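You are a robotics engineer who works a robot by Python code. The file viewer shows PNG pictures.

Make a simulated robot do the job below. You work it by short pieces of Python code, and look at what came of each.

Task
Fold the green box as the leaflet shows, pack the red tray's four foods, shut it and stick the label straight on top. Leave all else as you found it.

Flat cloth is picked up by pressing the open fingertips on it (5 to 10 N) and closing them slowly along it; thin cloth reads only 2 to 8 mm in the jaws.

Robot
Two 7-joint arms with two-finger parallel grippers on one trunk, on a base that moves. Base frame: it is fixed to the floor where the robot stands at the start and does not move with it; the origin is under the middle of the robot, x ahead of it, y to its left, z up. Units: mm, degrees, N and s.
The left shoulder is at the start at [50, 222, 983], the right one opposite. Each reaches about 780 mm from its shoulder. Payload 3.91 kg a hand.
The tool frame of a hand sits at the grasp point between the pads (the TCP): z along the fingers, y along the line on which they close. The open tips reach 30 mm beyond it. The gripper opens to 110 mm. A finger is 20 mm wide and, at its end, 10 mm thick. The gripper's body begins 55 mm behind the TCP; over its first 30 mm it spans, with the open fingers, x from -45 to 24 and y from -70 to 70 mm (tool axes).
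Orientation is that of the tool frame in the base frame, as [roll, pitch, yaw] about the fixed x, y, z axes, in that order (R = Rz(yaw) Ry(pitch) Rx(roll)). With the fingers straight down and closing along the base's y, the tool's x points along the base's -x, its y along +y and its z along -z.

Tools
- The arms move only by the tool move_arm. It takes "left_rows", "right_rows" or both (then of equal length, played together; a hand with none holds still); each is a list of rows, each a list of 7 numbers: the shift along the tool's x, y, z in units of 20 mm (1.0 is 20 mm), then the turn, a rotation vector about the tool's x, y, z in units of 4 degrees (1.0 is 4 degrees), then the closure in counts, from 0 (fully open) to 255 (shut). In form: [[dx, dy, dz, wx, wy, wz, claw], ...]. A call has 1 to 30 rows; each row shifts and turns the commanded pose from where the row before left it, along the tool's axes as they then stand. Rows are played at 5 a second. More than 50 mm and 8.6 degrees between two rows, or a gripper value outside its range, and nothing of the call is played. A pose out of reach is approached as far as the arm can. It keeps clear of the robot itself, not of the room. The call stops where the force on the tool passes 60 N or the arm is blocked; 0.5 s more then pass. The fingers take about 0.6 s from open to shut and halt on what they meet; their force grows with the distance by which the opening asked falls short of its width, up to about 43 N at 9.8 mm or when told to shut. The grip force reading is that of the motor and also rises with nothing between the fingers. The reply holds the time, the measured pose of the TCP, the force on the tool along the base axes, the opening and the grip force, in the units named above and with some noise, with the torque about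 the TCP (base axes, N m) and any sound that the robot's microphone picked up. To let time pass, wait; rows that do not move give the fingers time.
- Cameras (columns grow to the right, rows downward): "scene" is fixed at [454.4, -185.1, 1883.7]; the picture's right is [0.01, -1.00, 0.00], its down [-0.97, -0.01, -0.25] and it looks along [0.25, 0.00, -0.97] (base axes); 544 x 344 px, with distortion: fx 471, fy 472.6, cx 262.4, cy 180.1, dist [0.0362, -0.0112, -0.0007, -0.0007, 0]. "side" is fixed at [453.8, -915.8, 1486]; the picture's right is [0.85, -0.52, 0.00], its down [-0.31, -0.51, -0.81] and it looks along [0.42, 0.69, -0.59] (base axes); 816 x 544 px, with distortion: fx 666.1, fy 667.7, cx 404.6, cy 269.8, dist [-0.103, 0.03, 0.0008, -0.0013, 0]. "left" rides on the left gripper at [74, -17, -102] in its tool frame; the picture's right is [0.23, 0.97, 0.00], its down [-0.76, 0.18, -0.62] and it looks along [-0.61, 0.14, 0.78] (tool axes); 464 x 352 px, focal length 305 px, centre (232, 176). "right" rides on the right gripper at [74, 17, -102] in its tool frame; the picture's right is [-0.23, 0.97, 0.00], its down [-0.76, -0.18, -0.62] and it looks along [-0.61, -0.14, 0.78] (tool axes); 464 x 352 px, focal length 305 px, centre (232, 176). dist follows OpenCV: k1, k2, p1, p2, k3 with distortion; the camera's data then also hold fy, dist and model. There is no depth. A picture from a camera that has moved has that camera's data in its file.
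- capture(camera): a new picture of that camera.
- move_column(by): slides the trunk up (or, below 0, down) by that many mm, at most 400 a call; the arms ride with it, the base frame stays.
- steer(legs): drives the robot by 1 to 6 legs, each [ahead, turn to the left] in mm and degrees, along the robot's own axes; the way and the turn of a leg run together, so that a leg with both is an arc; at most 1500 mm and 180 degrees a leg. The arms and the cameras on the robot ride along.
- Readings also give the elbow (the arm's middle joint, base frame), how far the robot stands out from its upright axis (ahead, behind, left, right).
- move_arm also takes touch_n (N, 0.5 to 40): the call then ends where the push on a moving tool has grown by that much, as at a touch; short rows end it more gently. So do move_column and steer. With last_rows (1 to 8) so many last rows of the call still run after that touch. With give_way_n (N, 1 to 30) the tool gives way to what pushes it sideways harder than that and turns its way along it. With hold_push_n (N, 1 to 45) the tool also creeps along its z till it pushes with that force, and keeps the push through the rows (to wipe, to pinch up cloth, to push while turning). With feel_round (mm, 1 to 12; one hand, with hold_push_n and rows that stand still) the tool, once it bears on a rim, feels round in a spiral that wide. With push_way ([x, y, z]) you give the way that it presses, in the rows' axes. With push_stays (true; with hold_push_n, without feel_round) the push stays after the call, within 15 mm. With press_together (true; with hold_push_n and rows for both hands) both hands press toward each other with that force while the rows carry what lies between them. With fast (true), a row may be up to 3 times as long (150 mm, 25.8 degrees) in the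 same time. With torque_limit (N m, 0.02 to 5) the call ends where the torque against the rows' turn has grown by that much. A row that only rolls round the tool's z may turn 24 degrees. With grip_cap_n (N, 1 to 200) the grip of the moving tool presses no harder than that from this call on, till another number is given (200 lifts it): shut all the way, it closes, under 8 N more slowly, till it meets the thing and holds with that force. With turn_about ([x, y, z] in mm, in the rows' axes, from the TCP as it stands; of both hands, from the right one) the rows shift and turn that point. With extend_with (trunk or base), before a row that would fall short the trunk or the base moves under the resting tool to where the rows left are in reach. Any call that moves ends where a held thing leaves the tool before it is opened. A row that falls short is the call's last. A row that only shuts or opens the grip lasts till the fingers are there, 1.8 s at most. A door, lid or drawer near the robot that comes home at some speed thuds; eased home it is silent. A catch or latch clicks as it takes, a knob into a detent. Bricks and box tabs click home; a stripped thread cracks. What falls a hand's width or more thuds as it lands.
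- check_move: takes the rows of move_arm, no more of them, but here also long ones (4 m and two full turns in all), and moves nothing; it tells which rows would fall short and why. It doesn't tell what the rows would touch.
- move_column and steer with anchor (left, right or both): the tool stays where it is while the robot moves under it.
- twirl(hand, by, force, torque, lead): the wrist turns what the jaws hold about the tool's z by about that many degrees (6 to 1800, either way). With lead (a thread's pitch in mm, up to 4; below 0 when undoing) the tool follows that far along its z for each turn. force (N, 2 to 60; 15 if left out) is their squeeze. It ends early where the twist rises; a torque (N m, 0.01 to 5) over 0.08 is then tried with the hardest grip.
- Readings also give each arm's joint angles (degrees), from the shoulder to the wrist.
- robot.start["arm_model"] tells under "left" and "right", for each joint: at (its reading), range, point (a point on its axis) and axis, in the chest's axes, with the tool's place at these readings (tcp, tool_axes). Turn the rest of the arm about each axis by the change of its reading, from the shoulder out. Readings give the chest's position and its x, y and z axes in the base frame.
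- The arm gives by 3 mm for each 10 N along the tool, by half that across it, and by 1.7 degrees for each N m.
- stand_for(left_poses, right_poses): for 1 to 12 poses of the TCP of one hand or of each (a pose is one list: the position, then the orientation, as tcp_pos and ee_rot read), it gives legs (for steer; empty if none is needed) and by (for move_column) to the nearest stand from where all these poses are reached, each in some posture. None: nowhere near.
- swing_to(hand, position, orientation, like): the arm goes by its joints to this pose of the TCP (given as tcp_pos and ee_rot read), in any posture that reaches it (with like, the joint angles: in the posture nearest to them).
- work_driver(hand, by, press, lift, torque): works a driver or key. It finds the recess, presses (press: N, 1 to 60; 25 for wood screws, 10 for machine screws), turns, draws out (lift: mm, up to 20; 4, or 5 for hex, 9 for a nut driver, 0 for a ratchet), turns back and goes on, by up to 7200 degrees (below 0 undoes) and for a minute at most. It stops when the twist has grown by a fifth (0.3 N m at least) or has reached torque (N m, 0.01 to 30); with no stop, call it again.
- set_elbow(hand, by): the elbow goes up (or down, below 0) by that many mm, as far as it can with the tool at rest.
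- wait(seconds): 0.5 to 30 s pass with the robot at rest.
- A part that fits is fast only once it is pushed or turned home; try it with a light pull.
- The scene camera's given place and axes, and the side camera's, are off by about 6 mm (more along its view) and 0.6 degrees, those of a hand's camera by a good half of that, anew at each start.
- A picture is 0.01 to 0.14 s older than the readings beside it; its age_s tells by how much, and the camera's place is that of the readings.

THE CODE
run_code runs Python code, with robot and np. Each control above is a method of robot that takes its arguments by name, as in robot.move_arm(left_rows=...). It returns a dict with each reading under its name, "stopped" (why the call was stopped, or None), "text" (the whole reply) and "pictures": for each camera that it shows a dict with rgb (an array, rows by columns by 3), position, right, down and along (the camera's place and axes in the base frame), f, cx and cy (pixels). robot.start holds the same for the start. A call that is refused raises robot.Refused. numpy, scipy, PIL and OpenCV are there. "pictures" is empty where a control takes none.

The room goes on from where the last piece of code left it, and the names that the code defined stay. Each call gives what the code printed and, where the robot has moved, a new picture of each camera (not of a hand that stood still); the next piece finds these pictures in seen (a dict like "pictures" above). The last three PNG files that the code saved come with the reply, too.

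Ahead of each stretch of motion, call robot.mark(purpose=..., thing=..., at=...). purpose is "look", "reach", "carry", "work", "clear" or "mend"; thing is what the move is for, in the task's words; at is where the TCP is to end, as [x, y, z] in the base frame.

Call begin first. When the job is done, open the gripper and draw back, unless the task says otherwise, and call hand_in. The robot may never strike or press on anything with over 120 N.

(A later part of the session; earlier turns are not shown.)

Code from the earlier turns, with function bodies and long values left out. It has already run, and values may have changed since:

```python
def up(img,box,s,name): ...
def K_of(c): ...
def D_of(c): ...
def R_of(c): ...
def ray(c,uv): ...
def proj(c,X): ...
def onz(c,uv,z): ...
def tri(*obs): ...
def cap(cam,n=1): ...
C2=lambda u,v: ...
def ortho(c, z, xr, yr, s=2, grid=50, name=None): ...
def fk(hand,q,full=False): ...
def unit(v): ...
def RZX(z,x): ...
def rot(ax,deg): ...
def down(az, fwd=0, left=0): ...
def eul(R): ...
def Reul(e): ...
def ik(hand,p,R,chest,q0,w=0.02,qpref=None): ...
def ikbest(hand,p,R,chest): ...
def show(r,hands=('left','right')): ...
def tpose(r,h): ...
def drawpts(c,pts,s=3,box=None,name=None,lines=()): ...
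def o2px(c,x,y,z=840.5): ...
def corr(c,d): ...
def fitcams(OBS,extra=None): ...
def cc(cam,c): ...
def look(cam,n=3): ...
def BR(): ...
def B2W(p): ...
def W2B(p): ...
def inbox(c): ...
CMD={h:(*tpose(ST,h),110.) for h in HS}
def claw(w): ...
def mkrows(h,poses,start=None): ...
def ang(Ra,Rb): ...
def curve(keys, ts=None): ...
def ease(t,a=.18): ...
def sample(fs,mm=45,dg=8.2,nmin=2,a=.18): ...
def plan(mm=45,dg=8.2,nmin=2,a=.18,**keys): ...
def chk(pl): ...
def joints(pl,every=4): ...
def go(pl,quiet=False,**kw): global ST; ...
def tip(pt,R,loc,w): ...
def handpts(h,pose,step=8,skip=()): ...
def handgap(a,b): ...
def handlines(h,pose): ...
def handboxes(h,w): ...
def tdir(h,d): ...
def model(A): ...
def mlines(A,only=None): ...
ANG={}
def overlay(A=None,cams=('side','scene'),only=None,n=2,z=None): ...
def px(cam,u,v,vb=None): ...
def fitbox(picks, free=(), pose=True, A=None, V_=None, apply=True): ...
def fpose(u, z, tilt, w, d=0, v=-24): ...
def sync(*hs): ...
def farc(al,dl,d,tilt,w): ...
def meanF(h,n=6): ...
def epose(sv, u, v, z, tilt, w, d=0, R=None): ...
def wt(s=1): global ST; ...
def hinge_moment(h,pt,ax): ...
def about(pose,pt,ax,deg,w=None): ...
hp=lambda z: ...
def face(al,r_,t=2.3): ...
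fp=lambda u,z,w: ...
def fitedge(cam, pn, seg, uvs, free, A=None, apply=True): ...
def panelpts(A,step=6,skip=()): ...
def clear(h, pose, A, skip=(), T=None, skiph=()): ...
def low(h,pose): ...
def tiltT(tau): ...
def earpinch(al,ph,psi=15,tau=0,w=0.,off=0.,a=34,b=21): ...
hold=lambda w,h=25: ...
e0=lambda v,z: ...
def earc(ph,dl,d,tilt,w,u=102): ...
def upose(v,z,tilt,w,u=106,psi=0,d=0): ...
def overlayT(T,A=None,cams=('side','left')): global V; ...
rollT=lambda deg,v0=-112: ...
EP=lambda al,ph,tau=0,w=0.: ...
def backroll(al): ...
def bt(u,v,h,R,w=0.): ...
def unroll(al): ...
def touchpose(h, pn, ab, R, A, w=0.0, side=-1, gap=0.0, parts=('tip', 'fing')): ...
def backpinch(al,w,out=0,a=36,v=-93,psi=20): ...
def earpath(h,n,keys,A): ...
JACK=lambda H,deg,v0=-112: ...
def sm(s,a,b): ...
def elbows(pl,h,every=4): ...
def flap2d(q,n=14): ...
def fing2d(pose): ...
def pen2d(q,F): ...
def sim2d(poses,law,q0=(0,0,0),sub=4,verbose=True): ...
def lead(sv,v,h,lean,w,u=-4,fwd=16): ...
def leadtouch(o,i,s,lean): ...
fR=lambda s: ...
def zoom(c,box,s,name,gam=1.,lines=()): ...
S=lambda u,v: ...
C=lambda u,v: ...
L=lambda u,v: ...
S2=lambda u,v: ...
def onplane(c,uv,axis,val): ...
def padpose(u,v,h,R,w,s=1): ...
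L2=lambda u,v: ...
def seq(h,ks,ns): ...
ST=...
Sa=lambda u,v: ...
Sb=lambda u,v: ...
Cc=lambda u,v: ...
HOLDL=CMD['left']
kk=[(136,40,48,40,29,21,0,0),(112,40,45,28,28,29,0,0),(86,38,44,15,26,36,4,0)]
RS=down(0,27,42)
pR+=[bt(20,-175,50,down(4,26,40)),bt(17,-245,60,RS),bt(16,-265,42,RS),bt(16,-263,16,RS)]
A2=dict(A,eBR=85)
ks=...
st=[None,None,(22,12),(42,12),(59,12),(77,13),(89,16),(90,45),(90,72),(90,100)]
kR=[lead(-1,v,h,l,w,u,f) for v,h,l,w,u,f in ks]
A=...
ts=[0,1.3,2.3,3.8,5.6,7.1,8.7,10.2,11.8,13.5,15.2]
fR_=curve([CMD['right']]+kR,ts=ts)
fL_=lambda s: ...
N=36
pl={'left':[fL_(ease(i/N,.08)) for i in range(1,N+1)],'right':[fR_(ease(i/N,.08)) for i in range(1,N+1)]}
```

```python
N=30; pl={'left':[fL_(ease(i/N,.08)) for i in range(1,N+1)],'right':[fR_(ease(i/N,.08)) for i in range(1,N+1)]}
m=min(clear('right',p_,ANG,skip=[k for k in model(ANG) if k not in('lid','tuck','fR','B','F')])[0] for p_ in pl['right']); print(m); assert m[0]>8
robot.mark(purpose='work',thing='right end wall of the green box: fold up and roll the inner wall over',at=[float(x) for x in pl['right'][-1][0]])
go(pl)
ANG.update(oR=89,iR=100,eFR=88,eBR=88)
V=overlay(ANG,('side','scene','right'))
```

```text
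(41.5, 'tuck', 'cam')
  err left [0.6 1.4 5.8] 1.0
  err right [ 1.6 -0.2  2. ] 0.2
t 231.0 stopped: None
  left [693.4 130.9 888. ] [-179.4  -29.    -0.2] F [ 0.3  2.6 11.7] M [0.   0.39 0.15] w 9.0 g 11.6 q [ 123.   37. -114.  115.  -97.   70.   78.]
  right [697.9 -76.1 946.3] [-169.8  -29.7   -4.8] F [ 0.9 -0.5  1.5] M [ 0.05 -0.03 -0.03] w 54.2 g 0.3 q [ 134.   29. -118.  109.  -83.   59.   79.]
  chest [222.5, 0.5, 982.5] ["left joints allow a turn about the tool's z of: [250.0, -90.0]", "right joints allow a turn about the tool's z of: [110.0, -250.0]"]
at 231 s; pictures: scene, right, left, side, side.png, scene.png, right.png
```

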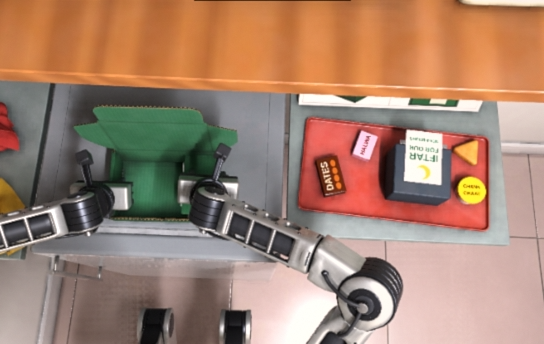

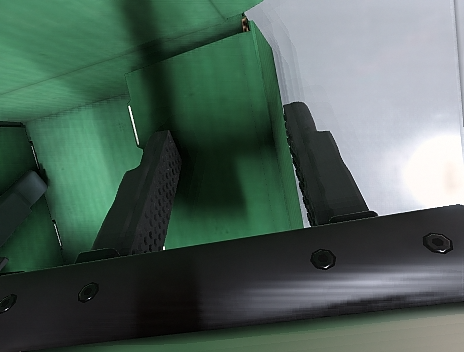

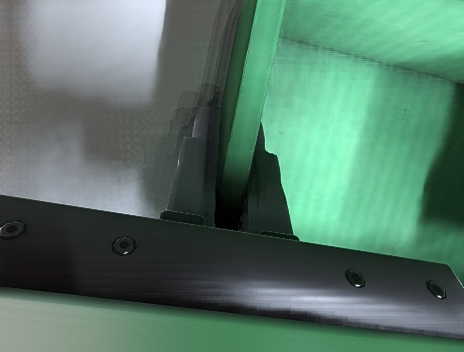

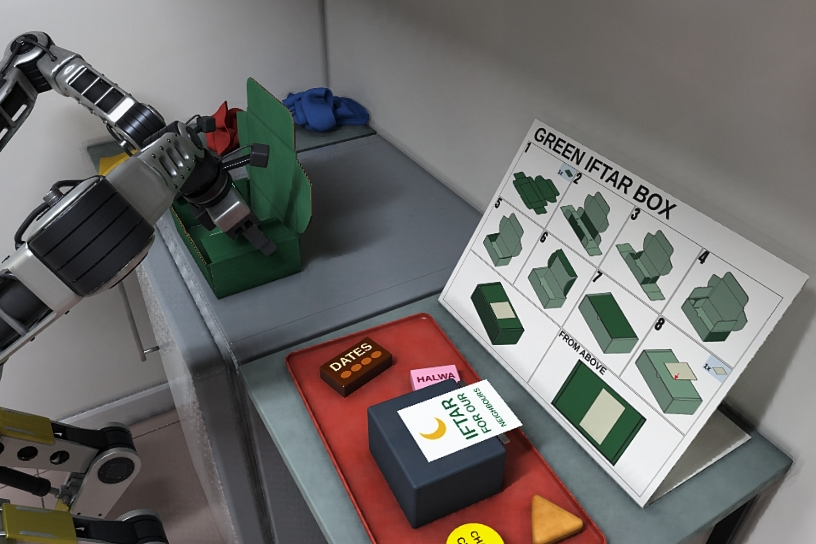

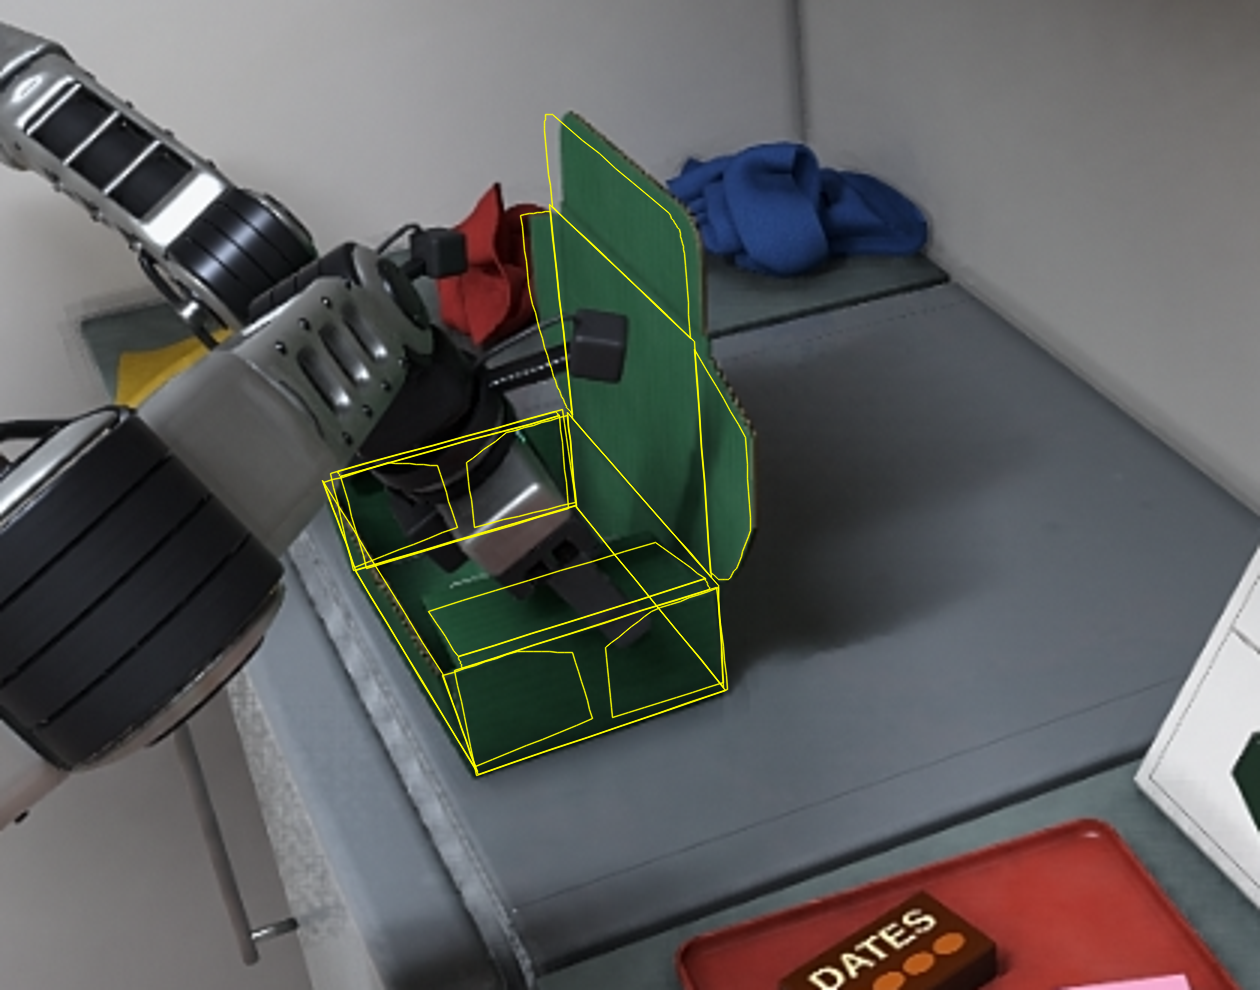

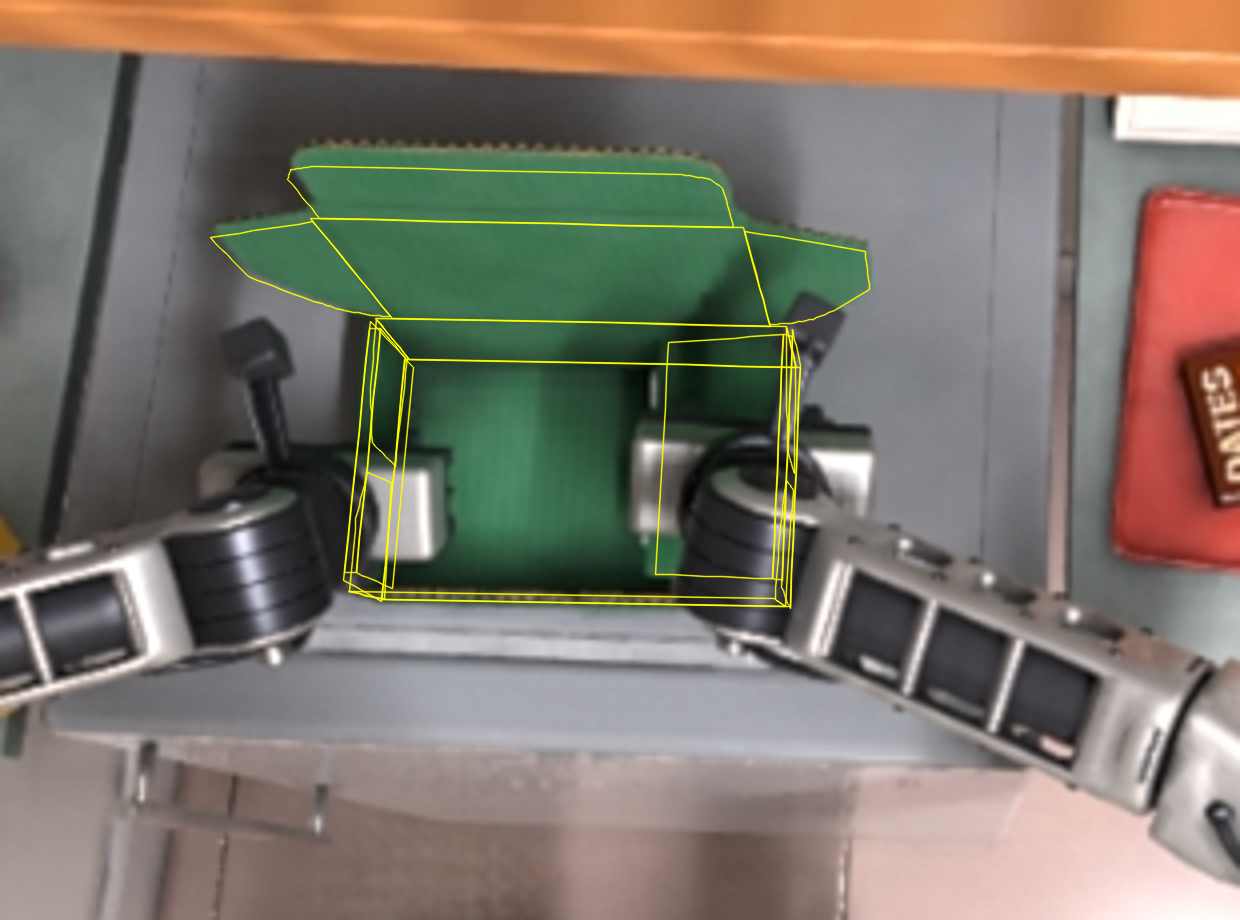

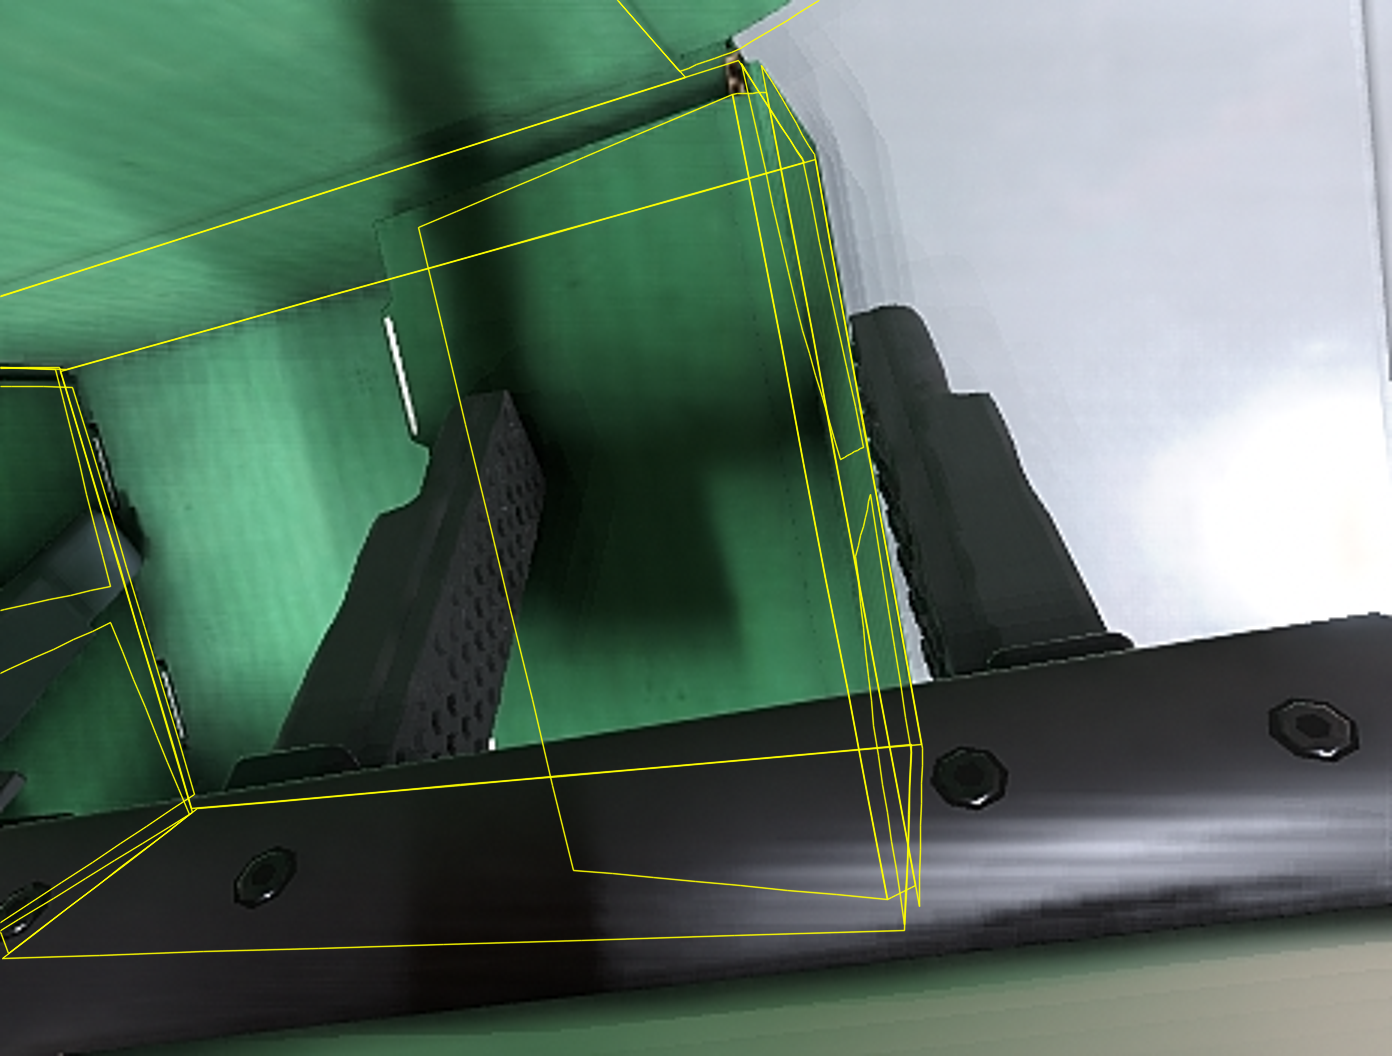

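```python
ks=[(65,51,3,47,20,30),(75,34,0,36,20,30),(87,24,0,23,20,30),(97,20,0,11.5,20,30)]
kR=[lead(-1,v,h,l,w,u,f) for v,h,l,w,u,f in ks]
pl=plan(right=kR,nmin=18,a=.1)
robot.mark(purpose='work',thing='right end wall of the green box: fold the inner wall down',at=[float(x) for x in pl['right'][-1][0]])
go(pl); show(ST,('left',))
V={k:look(k,4) for k in ('side','right')}
zoom(V['right'],(130,0,340,250),5,'b.png',.55); zoom(V['side'],(180,180,320,305),8,'a.png',.65)
```

```text
err right [0.4 2.4 9.9] 1.2
t 234.8 stopped: None
  right [697.8 -83.5 908.5] [-178.7  -30.5   -0.4] F [ 0.6  1.6 15.9] M [ 0.63  0.11 -0.02] w 18.1 g 27.3 q [ 133.   25. -122.  110.  -88.   60.   82.]
  chest [222.2, -0.1, 984.5] ["right joints allow a turn about the tool's z of: [90.0, -250.0]"]
t 234.8 stopped: None
  left [693.4 131.3 887.9] [-179.4  -29.    -0.2] F [-0.2  2.  10.8] M [-0.06  0.59  0.03] w 9.0 g 11.7 q [ 123.   37. -114.  115.  -97.   69.   78.]
  chest [222.2, -0.1, 984.5] ["right joints allow a turn about the tool's z of: [90.0, -250.0]"]
at 235 s; pictures: scene, right, side, b.png, a.png
```

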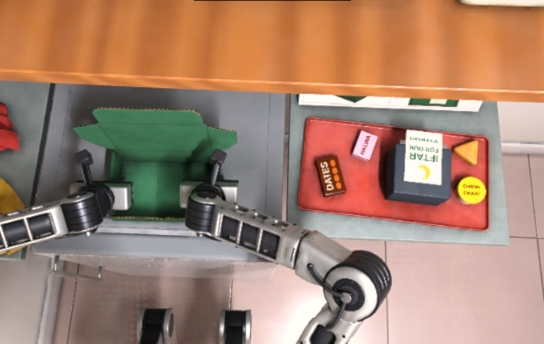

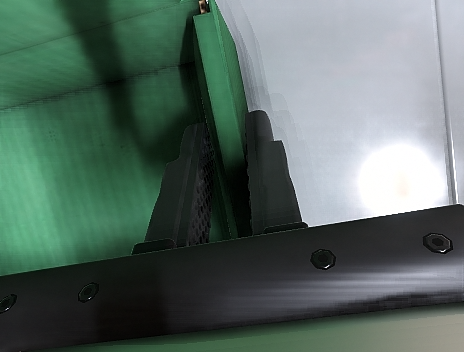

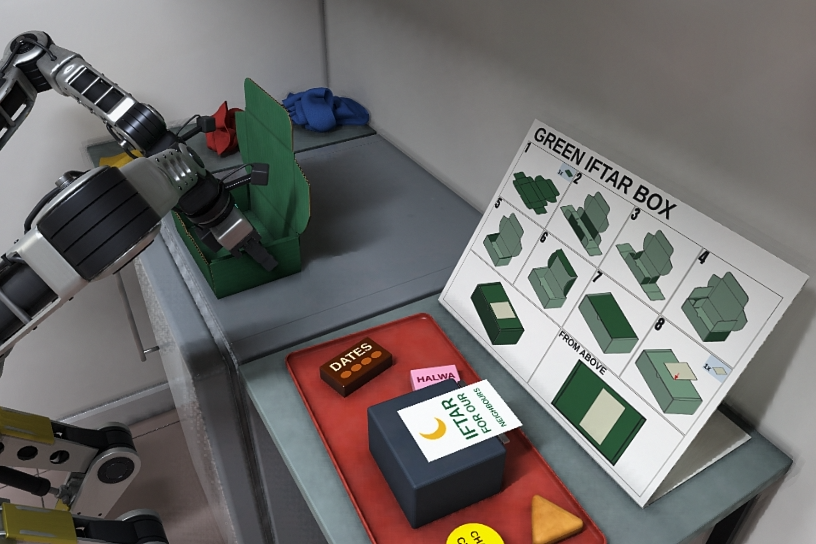

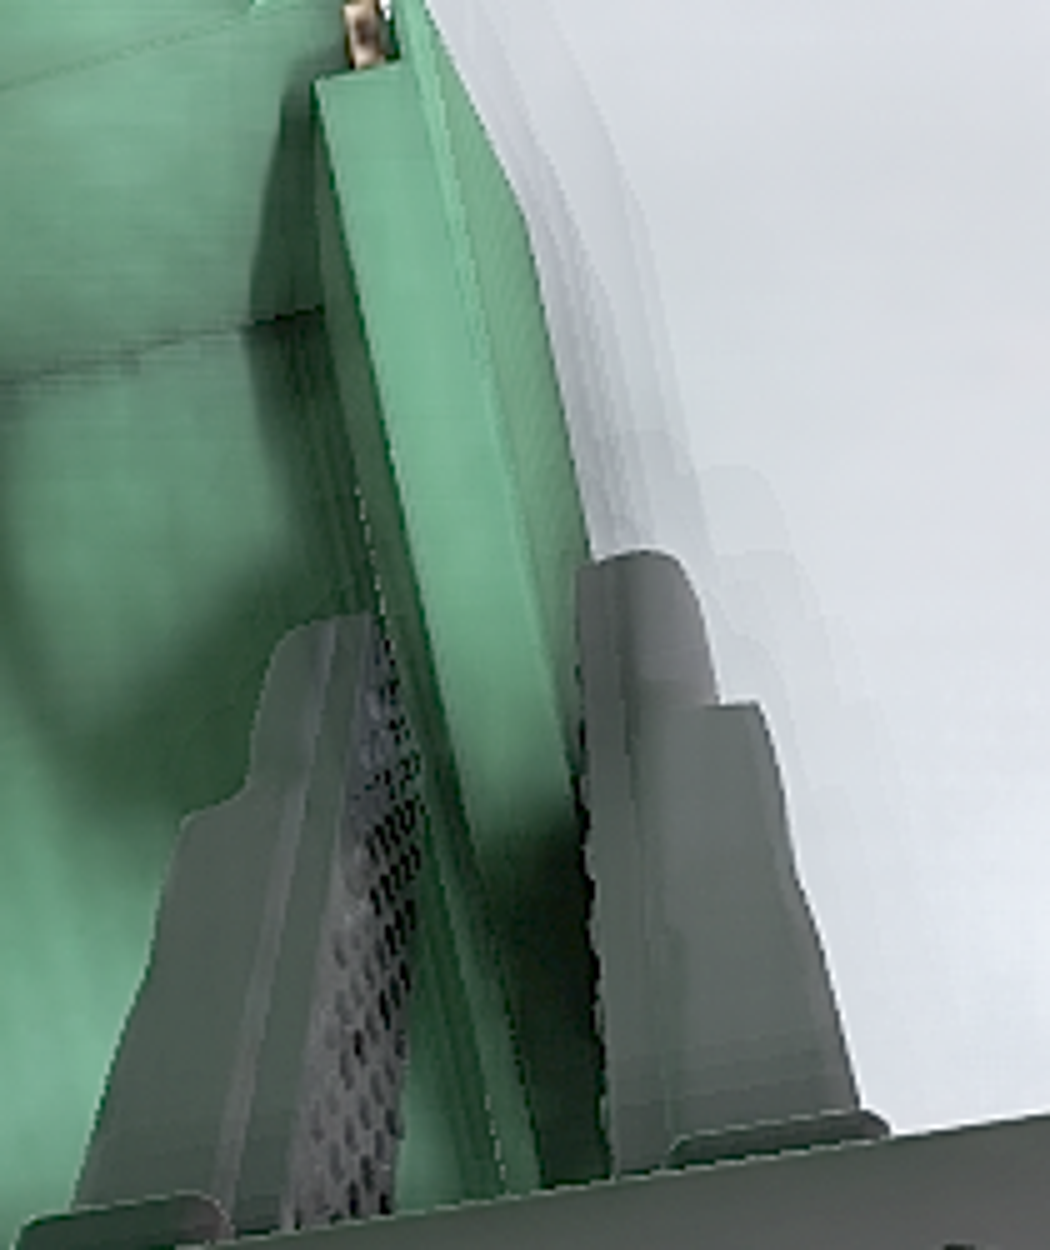

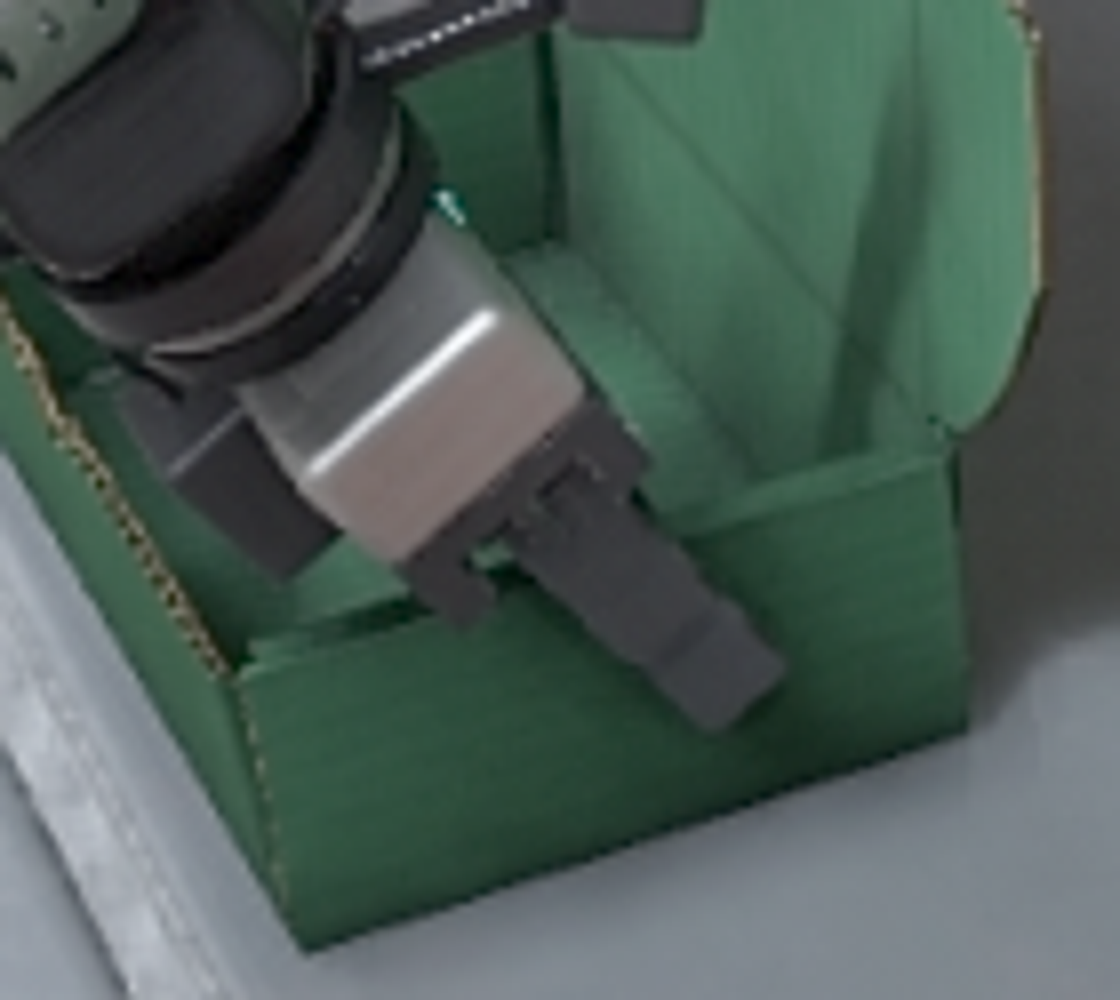

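```python
ps=seq('right',[lead(-1,96,31,0,11.5,20,30)],(4,))
go({'right':ps+[ps[-1]]*3}); show(ST,('left',))
V={k:look(k,4) for k in ('side','right')}
zoom(V['right'],(130,0,340,250),5,'b.png',.55); zoom(V['side'],(180,180,320,305),8,'a.png',.65)
```

```text
err right [0.7 0.2 1.1] 0.2
t 236.3 stopped: None
  right [698.1 -84.7 910.7] [-1.798e+02 -2.990e+01  1.000e-01] F [-1.   0.5 -0.2] M [ 0.24  0.01 -0.04] w 15.0 g 14.1 q [ 133.   25. -122.  110.  -87.   61.   81.]
  chest [222.6, 0.1, 984.8] ["right joints allow a turn about the tool's z of: [90.0, -250.0]"]
t 236.3 stopped: None
  left [693.5 131.2 887.9] [-179.6  -29.    -0.4] F [-0.1  2.6 10.9] M [-0.17  0.53  0.04] w 9.0 g 11.8 q [ 123.   38. -114.  115.  -97.   69.   78.]
  chest [222.6, 0.1, 984.8] ["right joints allow a turn about the tool's z of: [90.0, -250.0]"]
at 236 s; pictures: scene, right, side, b.png, a.png
```

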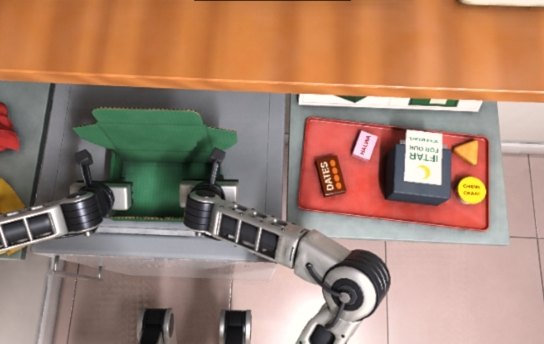

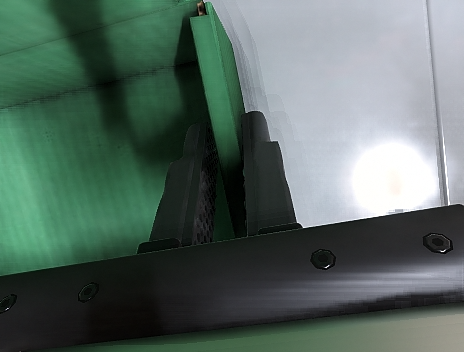

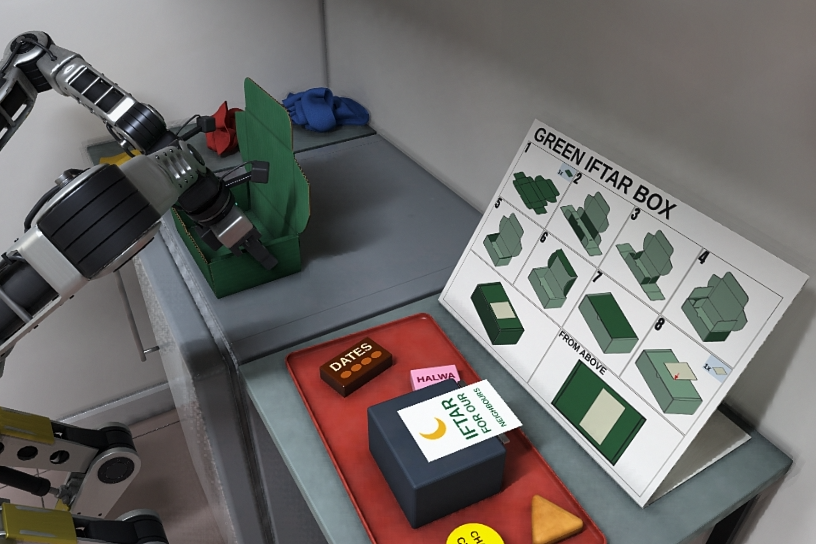

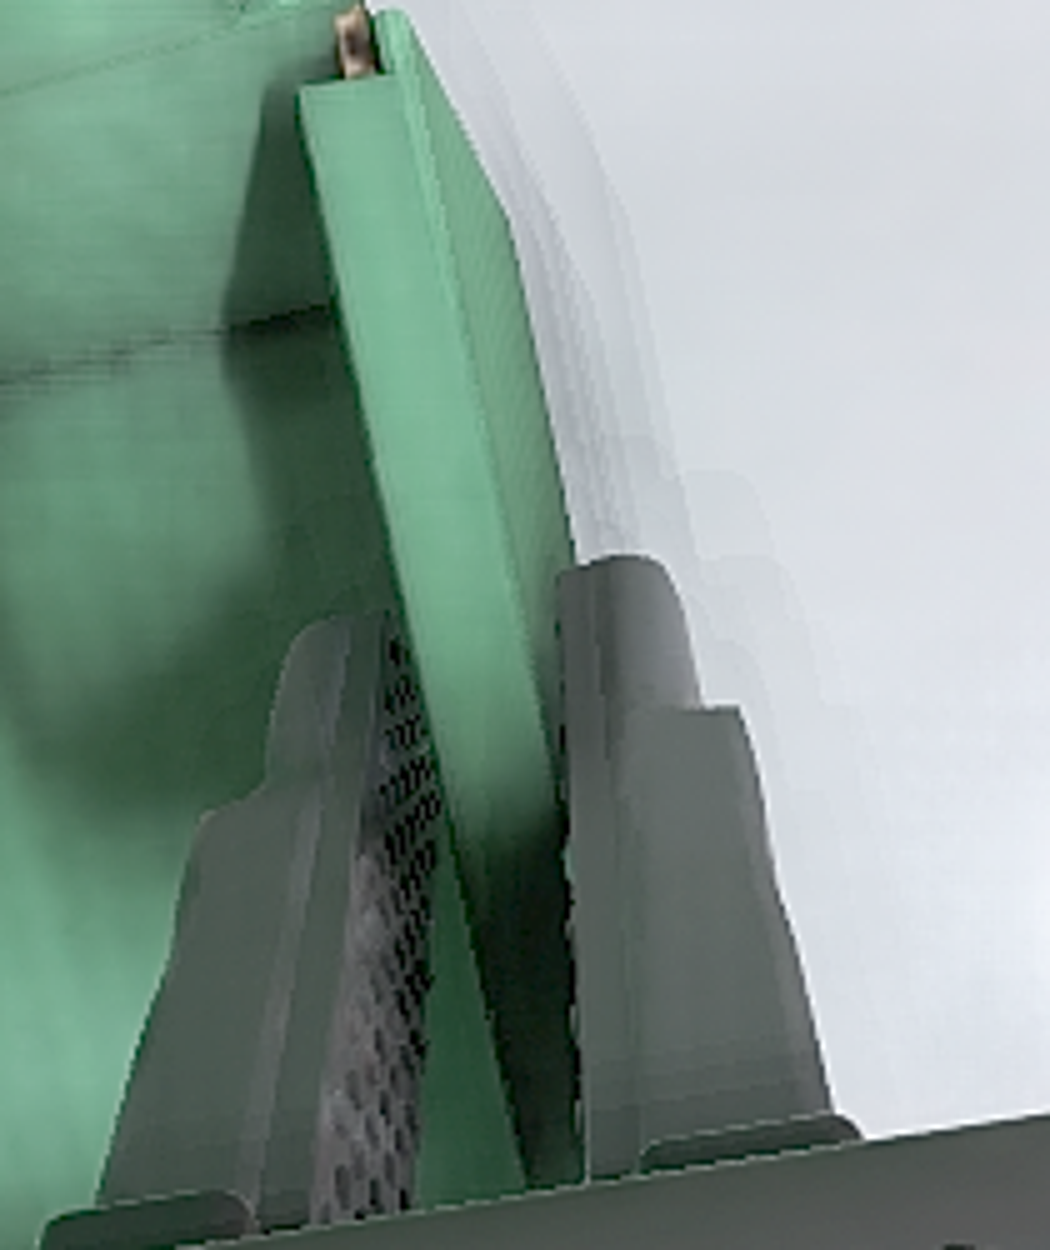

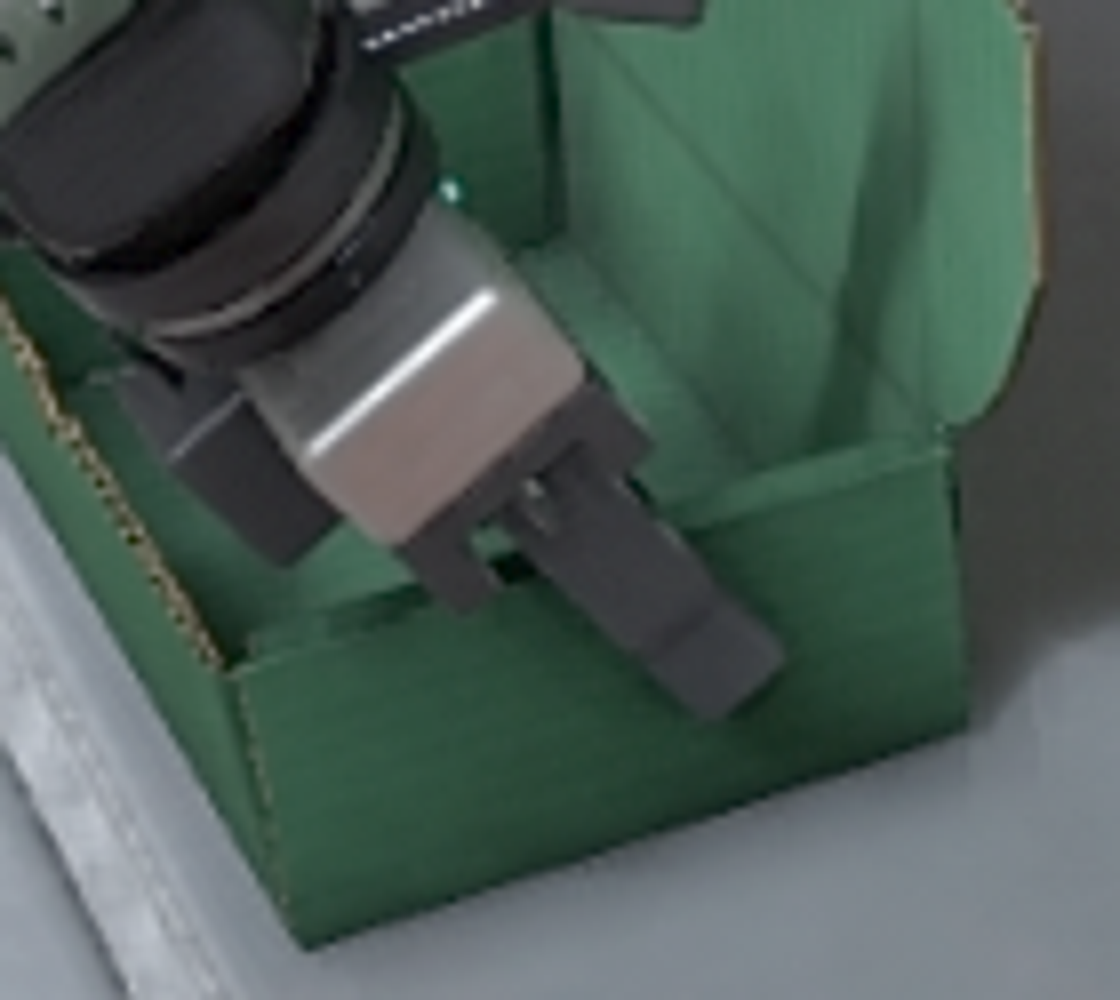

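```python
Rp=down(0,30,0)
ps=seq('right',[bt(20,-108.2,31.5,Rp,5.5)],(6,))
go({'right':ps+[ps[-1]]*6}); show(ST,('left',))
V={k:look(k,4) for k in ('side','right')}
zoom(V['right'],(130,0,340,250),5,'b.png',.55); zoom(V['side'],(180,180,320,305),8,'a.png',.65)
```

```text
err right [ 0.9 -1.5  0.7] 0.2
t 238.9 stopped: None
  right [698.3 -87.9 910.8] [179.9 -29.9   0.2] F [ 0.3 -3.   0. ] M [0.03 0.01 0.  ] w 9.4 g 15.2 q [ 133.   25. -122.  110.  -87.   61.   80.]
  chest [222.7, -0.1, 984.9] ["right joints allow a turn about the tool's z of: [90.0, -250.0]"]
t 238.9 stopped: None
  left [693.5 131.2 887.9] [-179.5  -29.    -0.4] F [-0.3  1.8 10.8] M [-0.12  0.55  0.  ] w 9.0 g 11.7 q [ 123.   38. -114.  115.  -97.   69.   78.]
  chest [222.7, -0.1, 984.9] ["right joints allow a turn about the tool's z of: [90.0, -250.0]"]
at 239 s; pictures: scene, right, side, b.png, a.png
```

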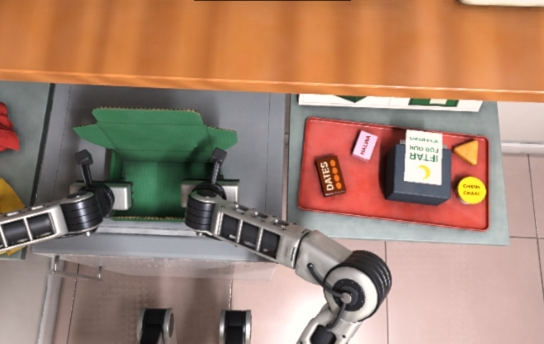

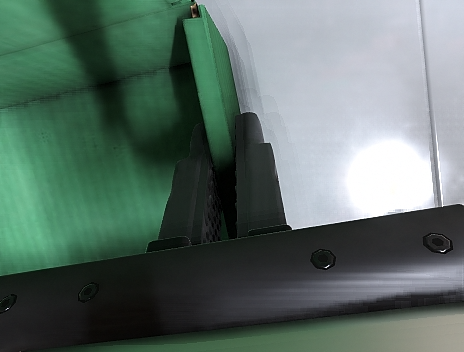

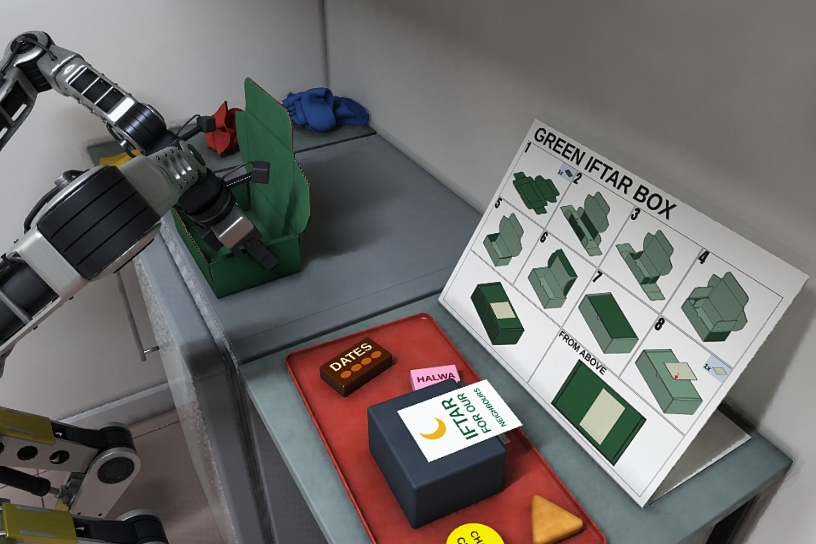

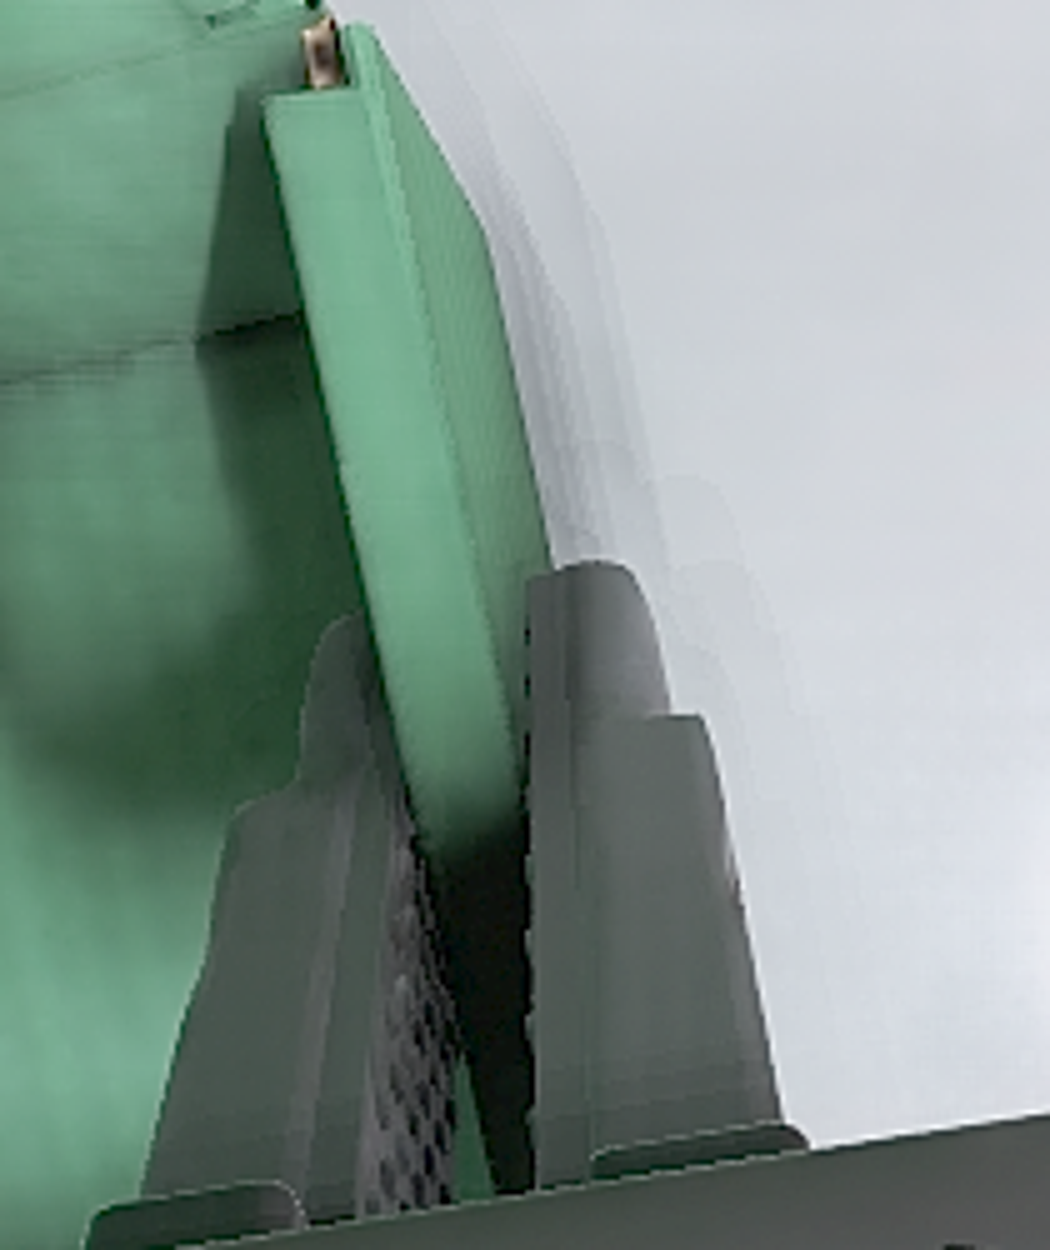

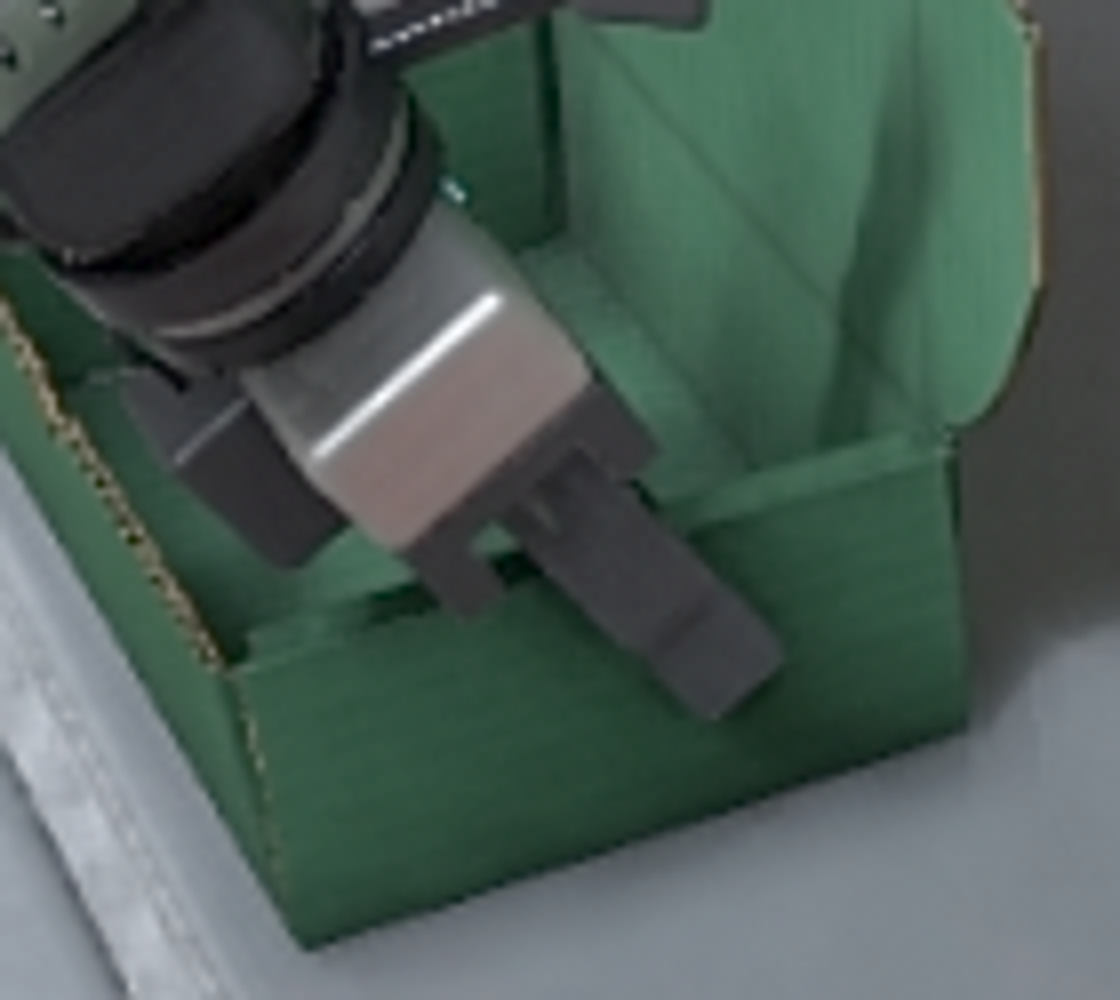

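```python
ps=seq('right',[bt(20,-109,31.5,Rp,9.6),bt(20,-109.2,11,Rp,9.6),bt(20,-109.2,-3,Rp,9.6)],(2,5,7))
robot.mark(purpose='work',thing='right end wall of the green box: press its tabs home',at=[float(x) for x in bt(20,-109.2,8.5,Rp,9)[0]])
go({'right':ps+[ps[-1]]*4}); show(ST,('left',))
p,R=tpose(ST,'right'); print('tip',W2B(p+R[:,2]*30).round(1))
V={k:look(k,4) for k in ('side','right')}
zoom(V['right'],(130,0,340,250),5,'b.png',.55); zoom(V['side'],(180,180,320,305),8,'a.png',.65)
```

```text
err right [-1.4 -0.9  9.4] 1.5
t 242.7 stopped: None
  right [696.  -88.3 885. ] [ 1.799e+02 -2.850e+01  1.000e-01] F [-0.5 -2.7 19.6] M [-0.09  1.13 -0.1 ] w 10.4 g 2.6 q [ 130.   25. -123.  110.  -89.   60.   82.]
  chest [222.2, -0.1, 985.4] ["right joints allow a turn about the tool's z of: [90.0, -250.0]", 'heard: click, click']
t 242.7 stopped: None
  left [693.4 131.1 887.9] [-179.4  -29.    -0.4] F [ 1.3  1.2 10.6] M [-0.08  0.49  0.  ] w 9.0 g 12.0 q [ 123.   37. -114.  115.  -97.   69.   78.]
  chest [222.2, -0.1, 985.4] ["right joints allow a turn about the tool's z of: [90.0, -250.0]", 'heard: click, click']
tip [  17.9 -110.2    6. ]
at 243 s; pictures: scene, right, side, b.png, a.png
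```

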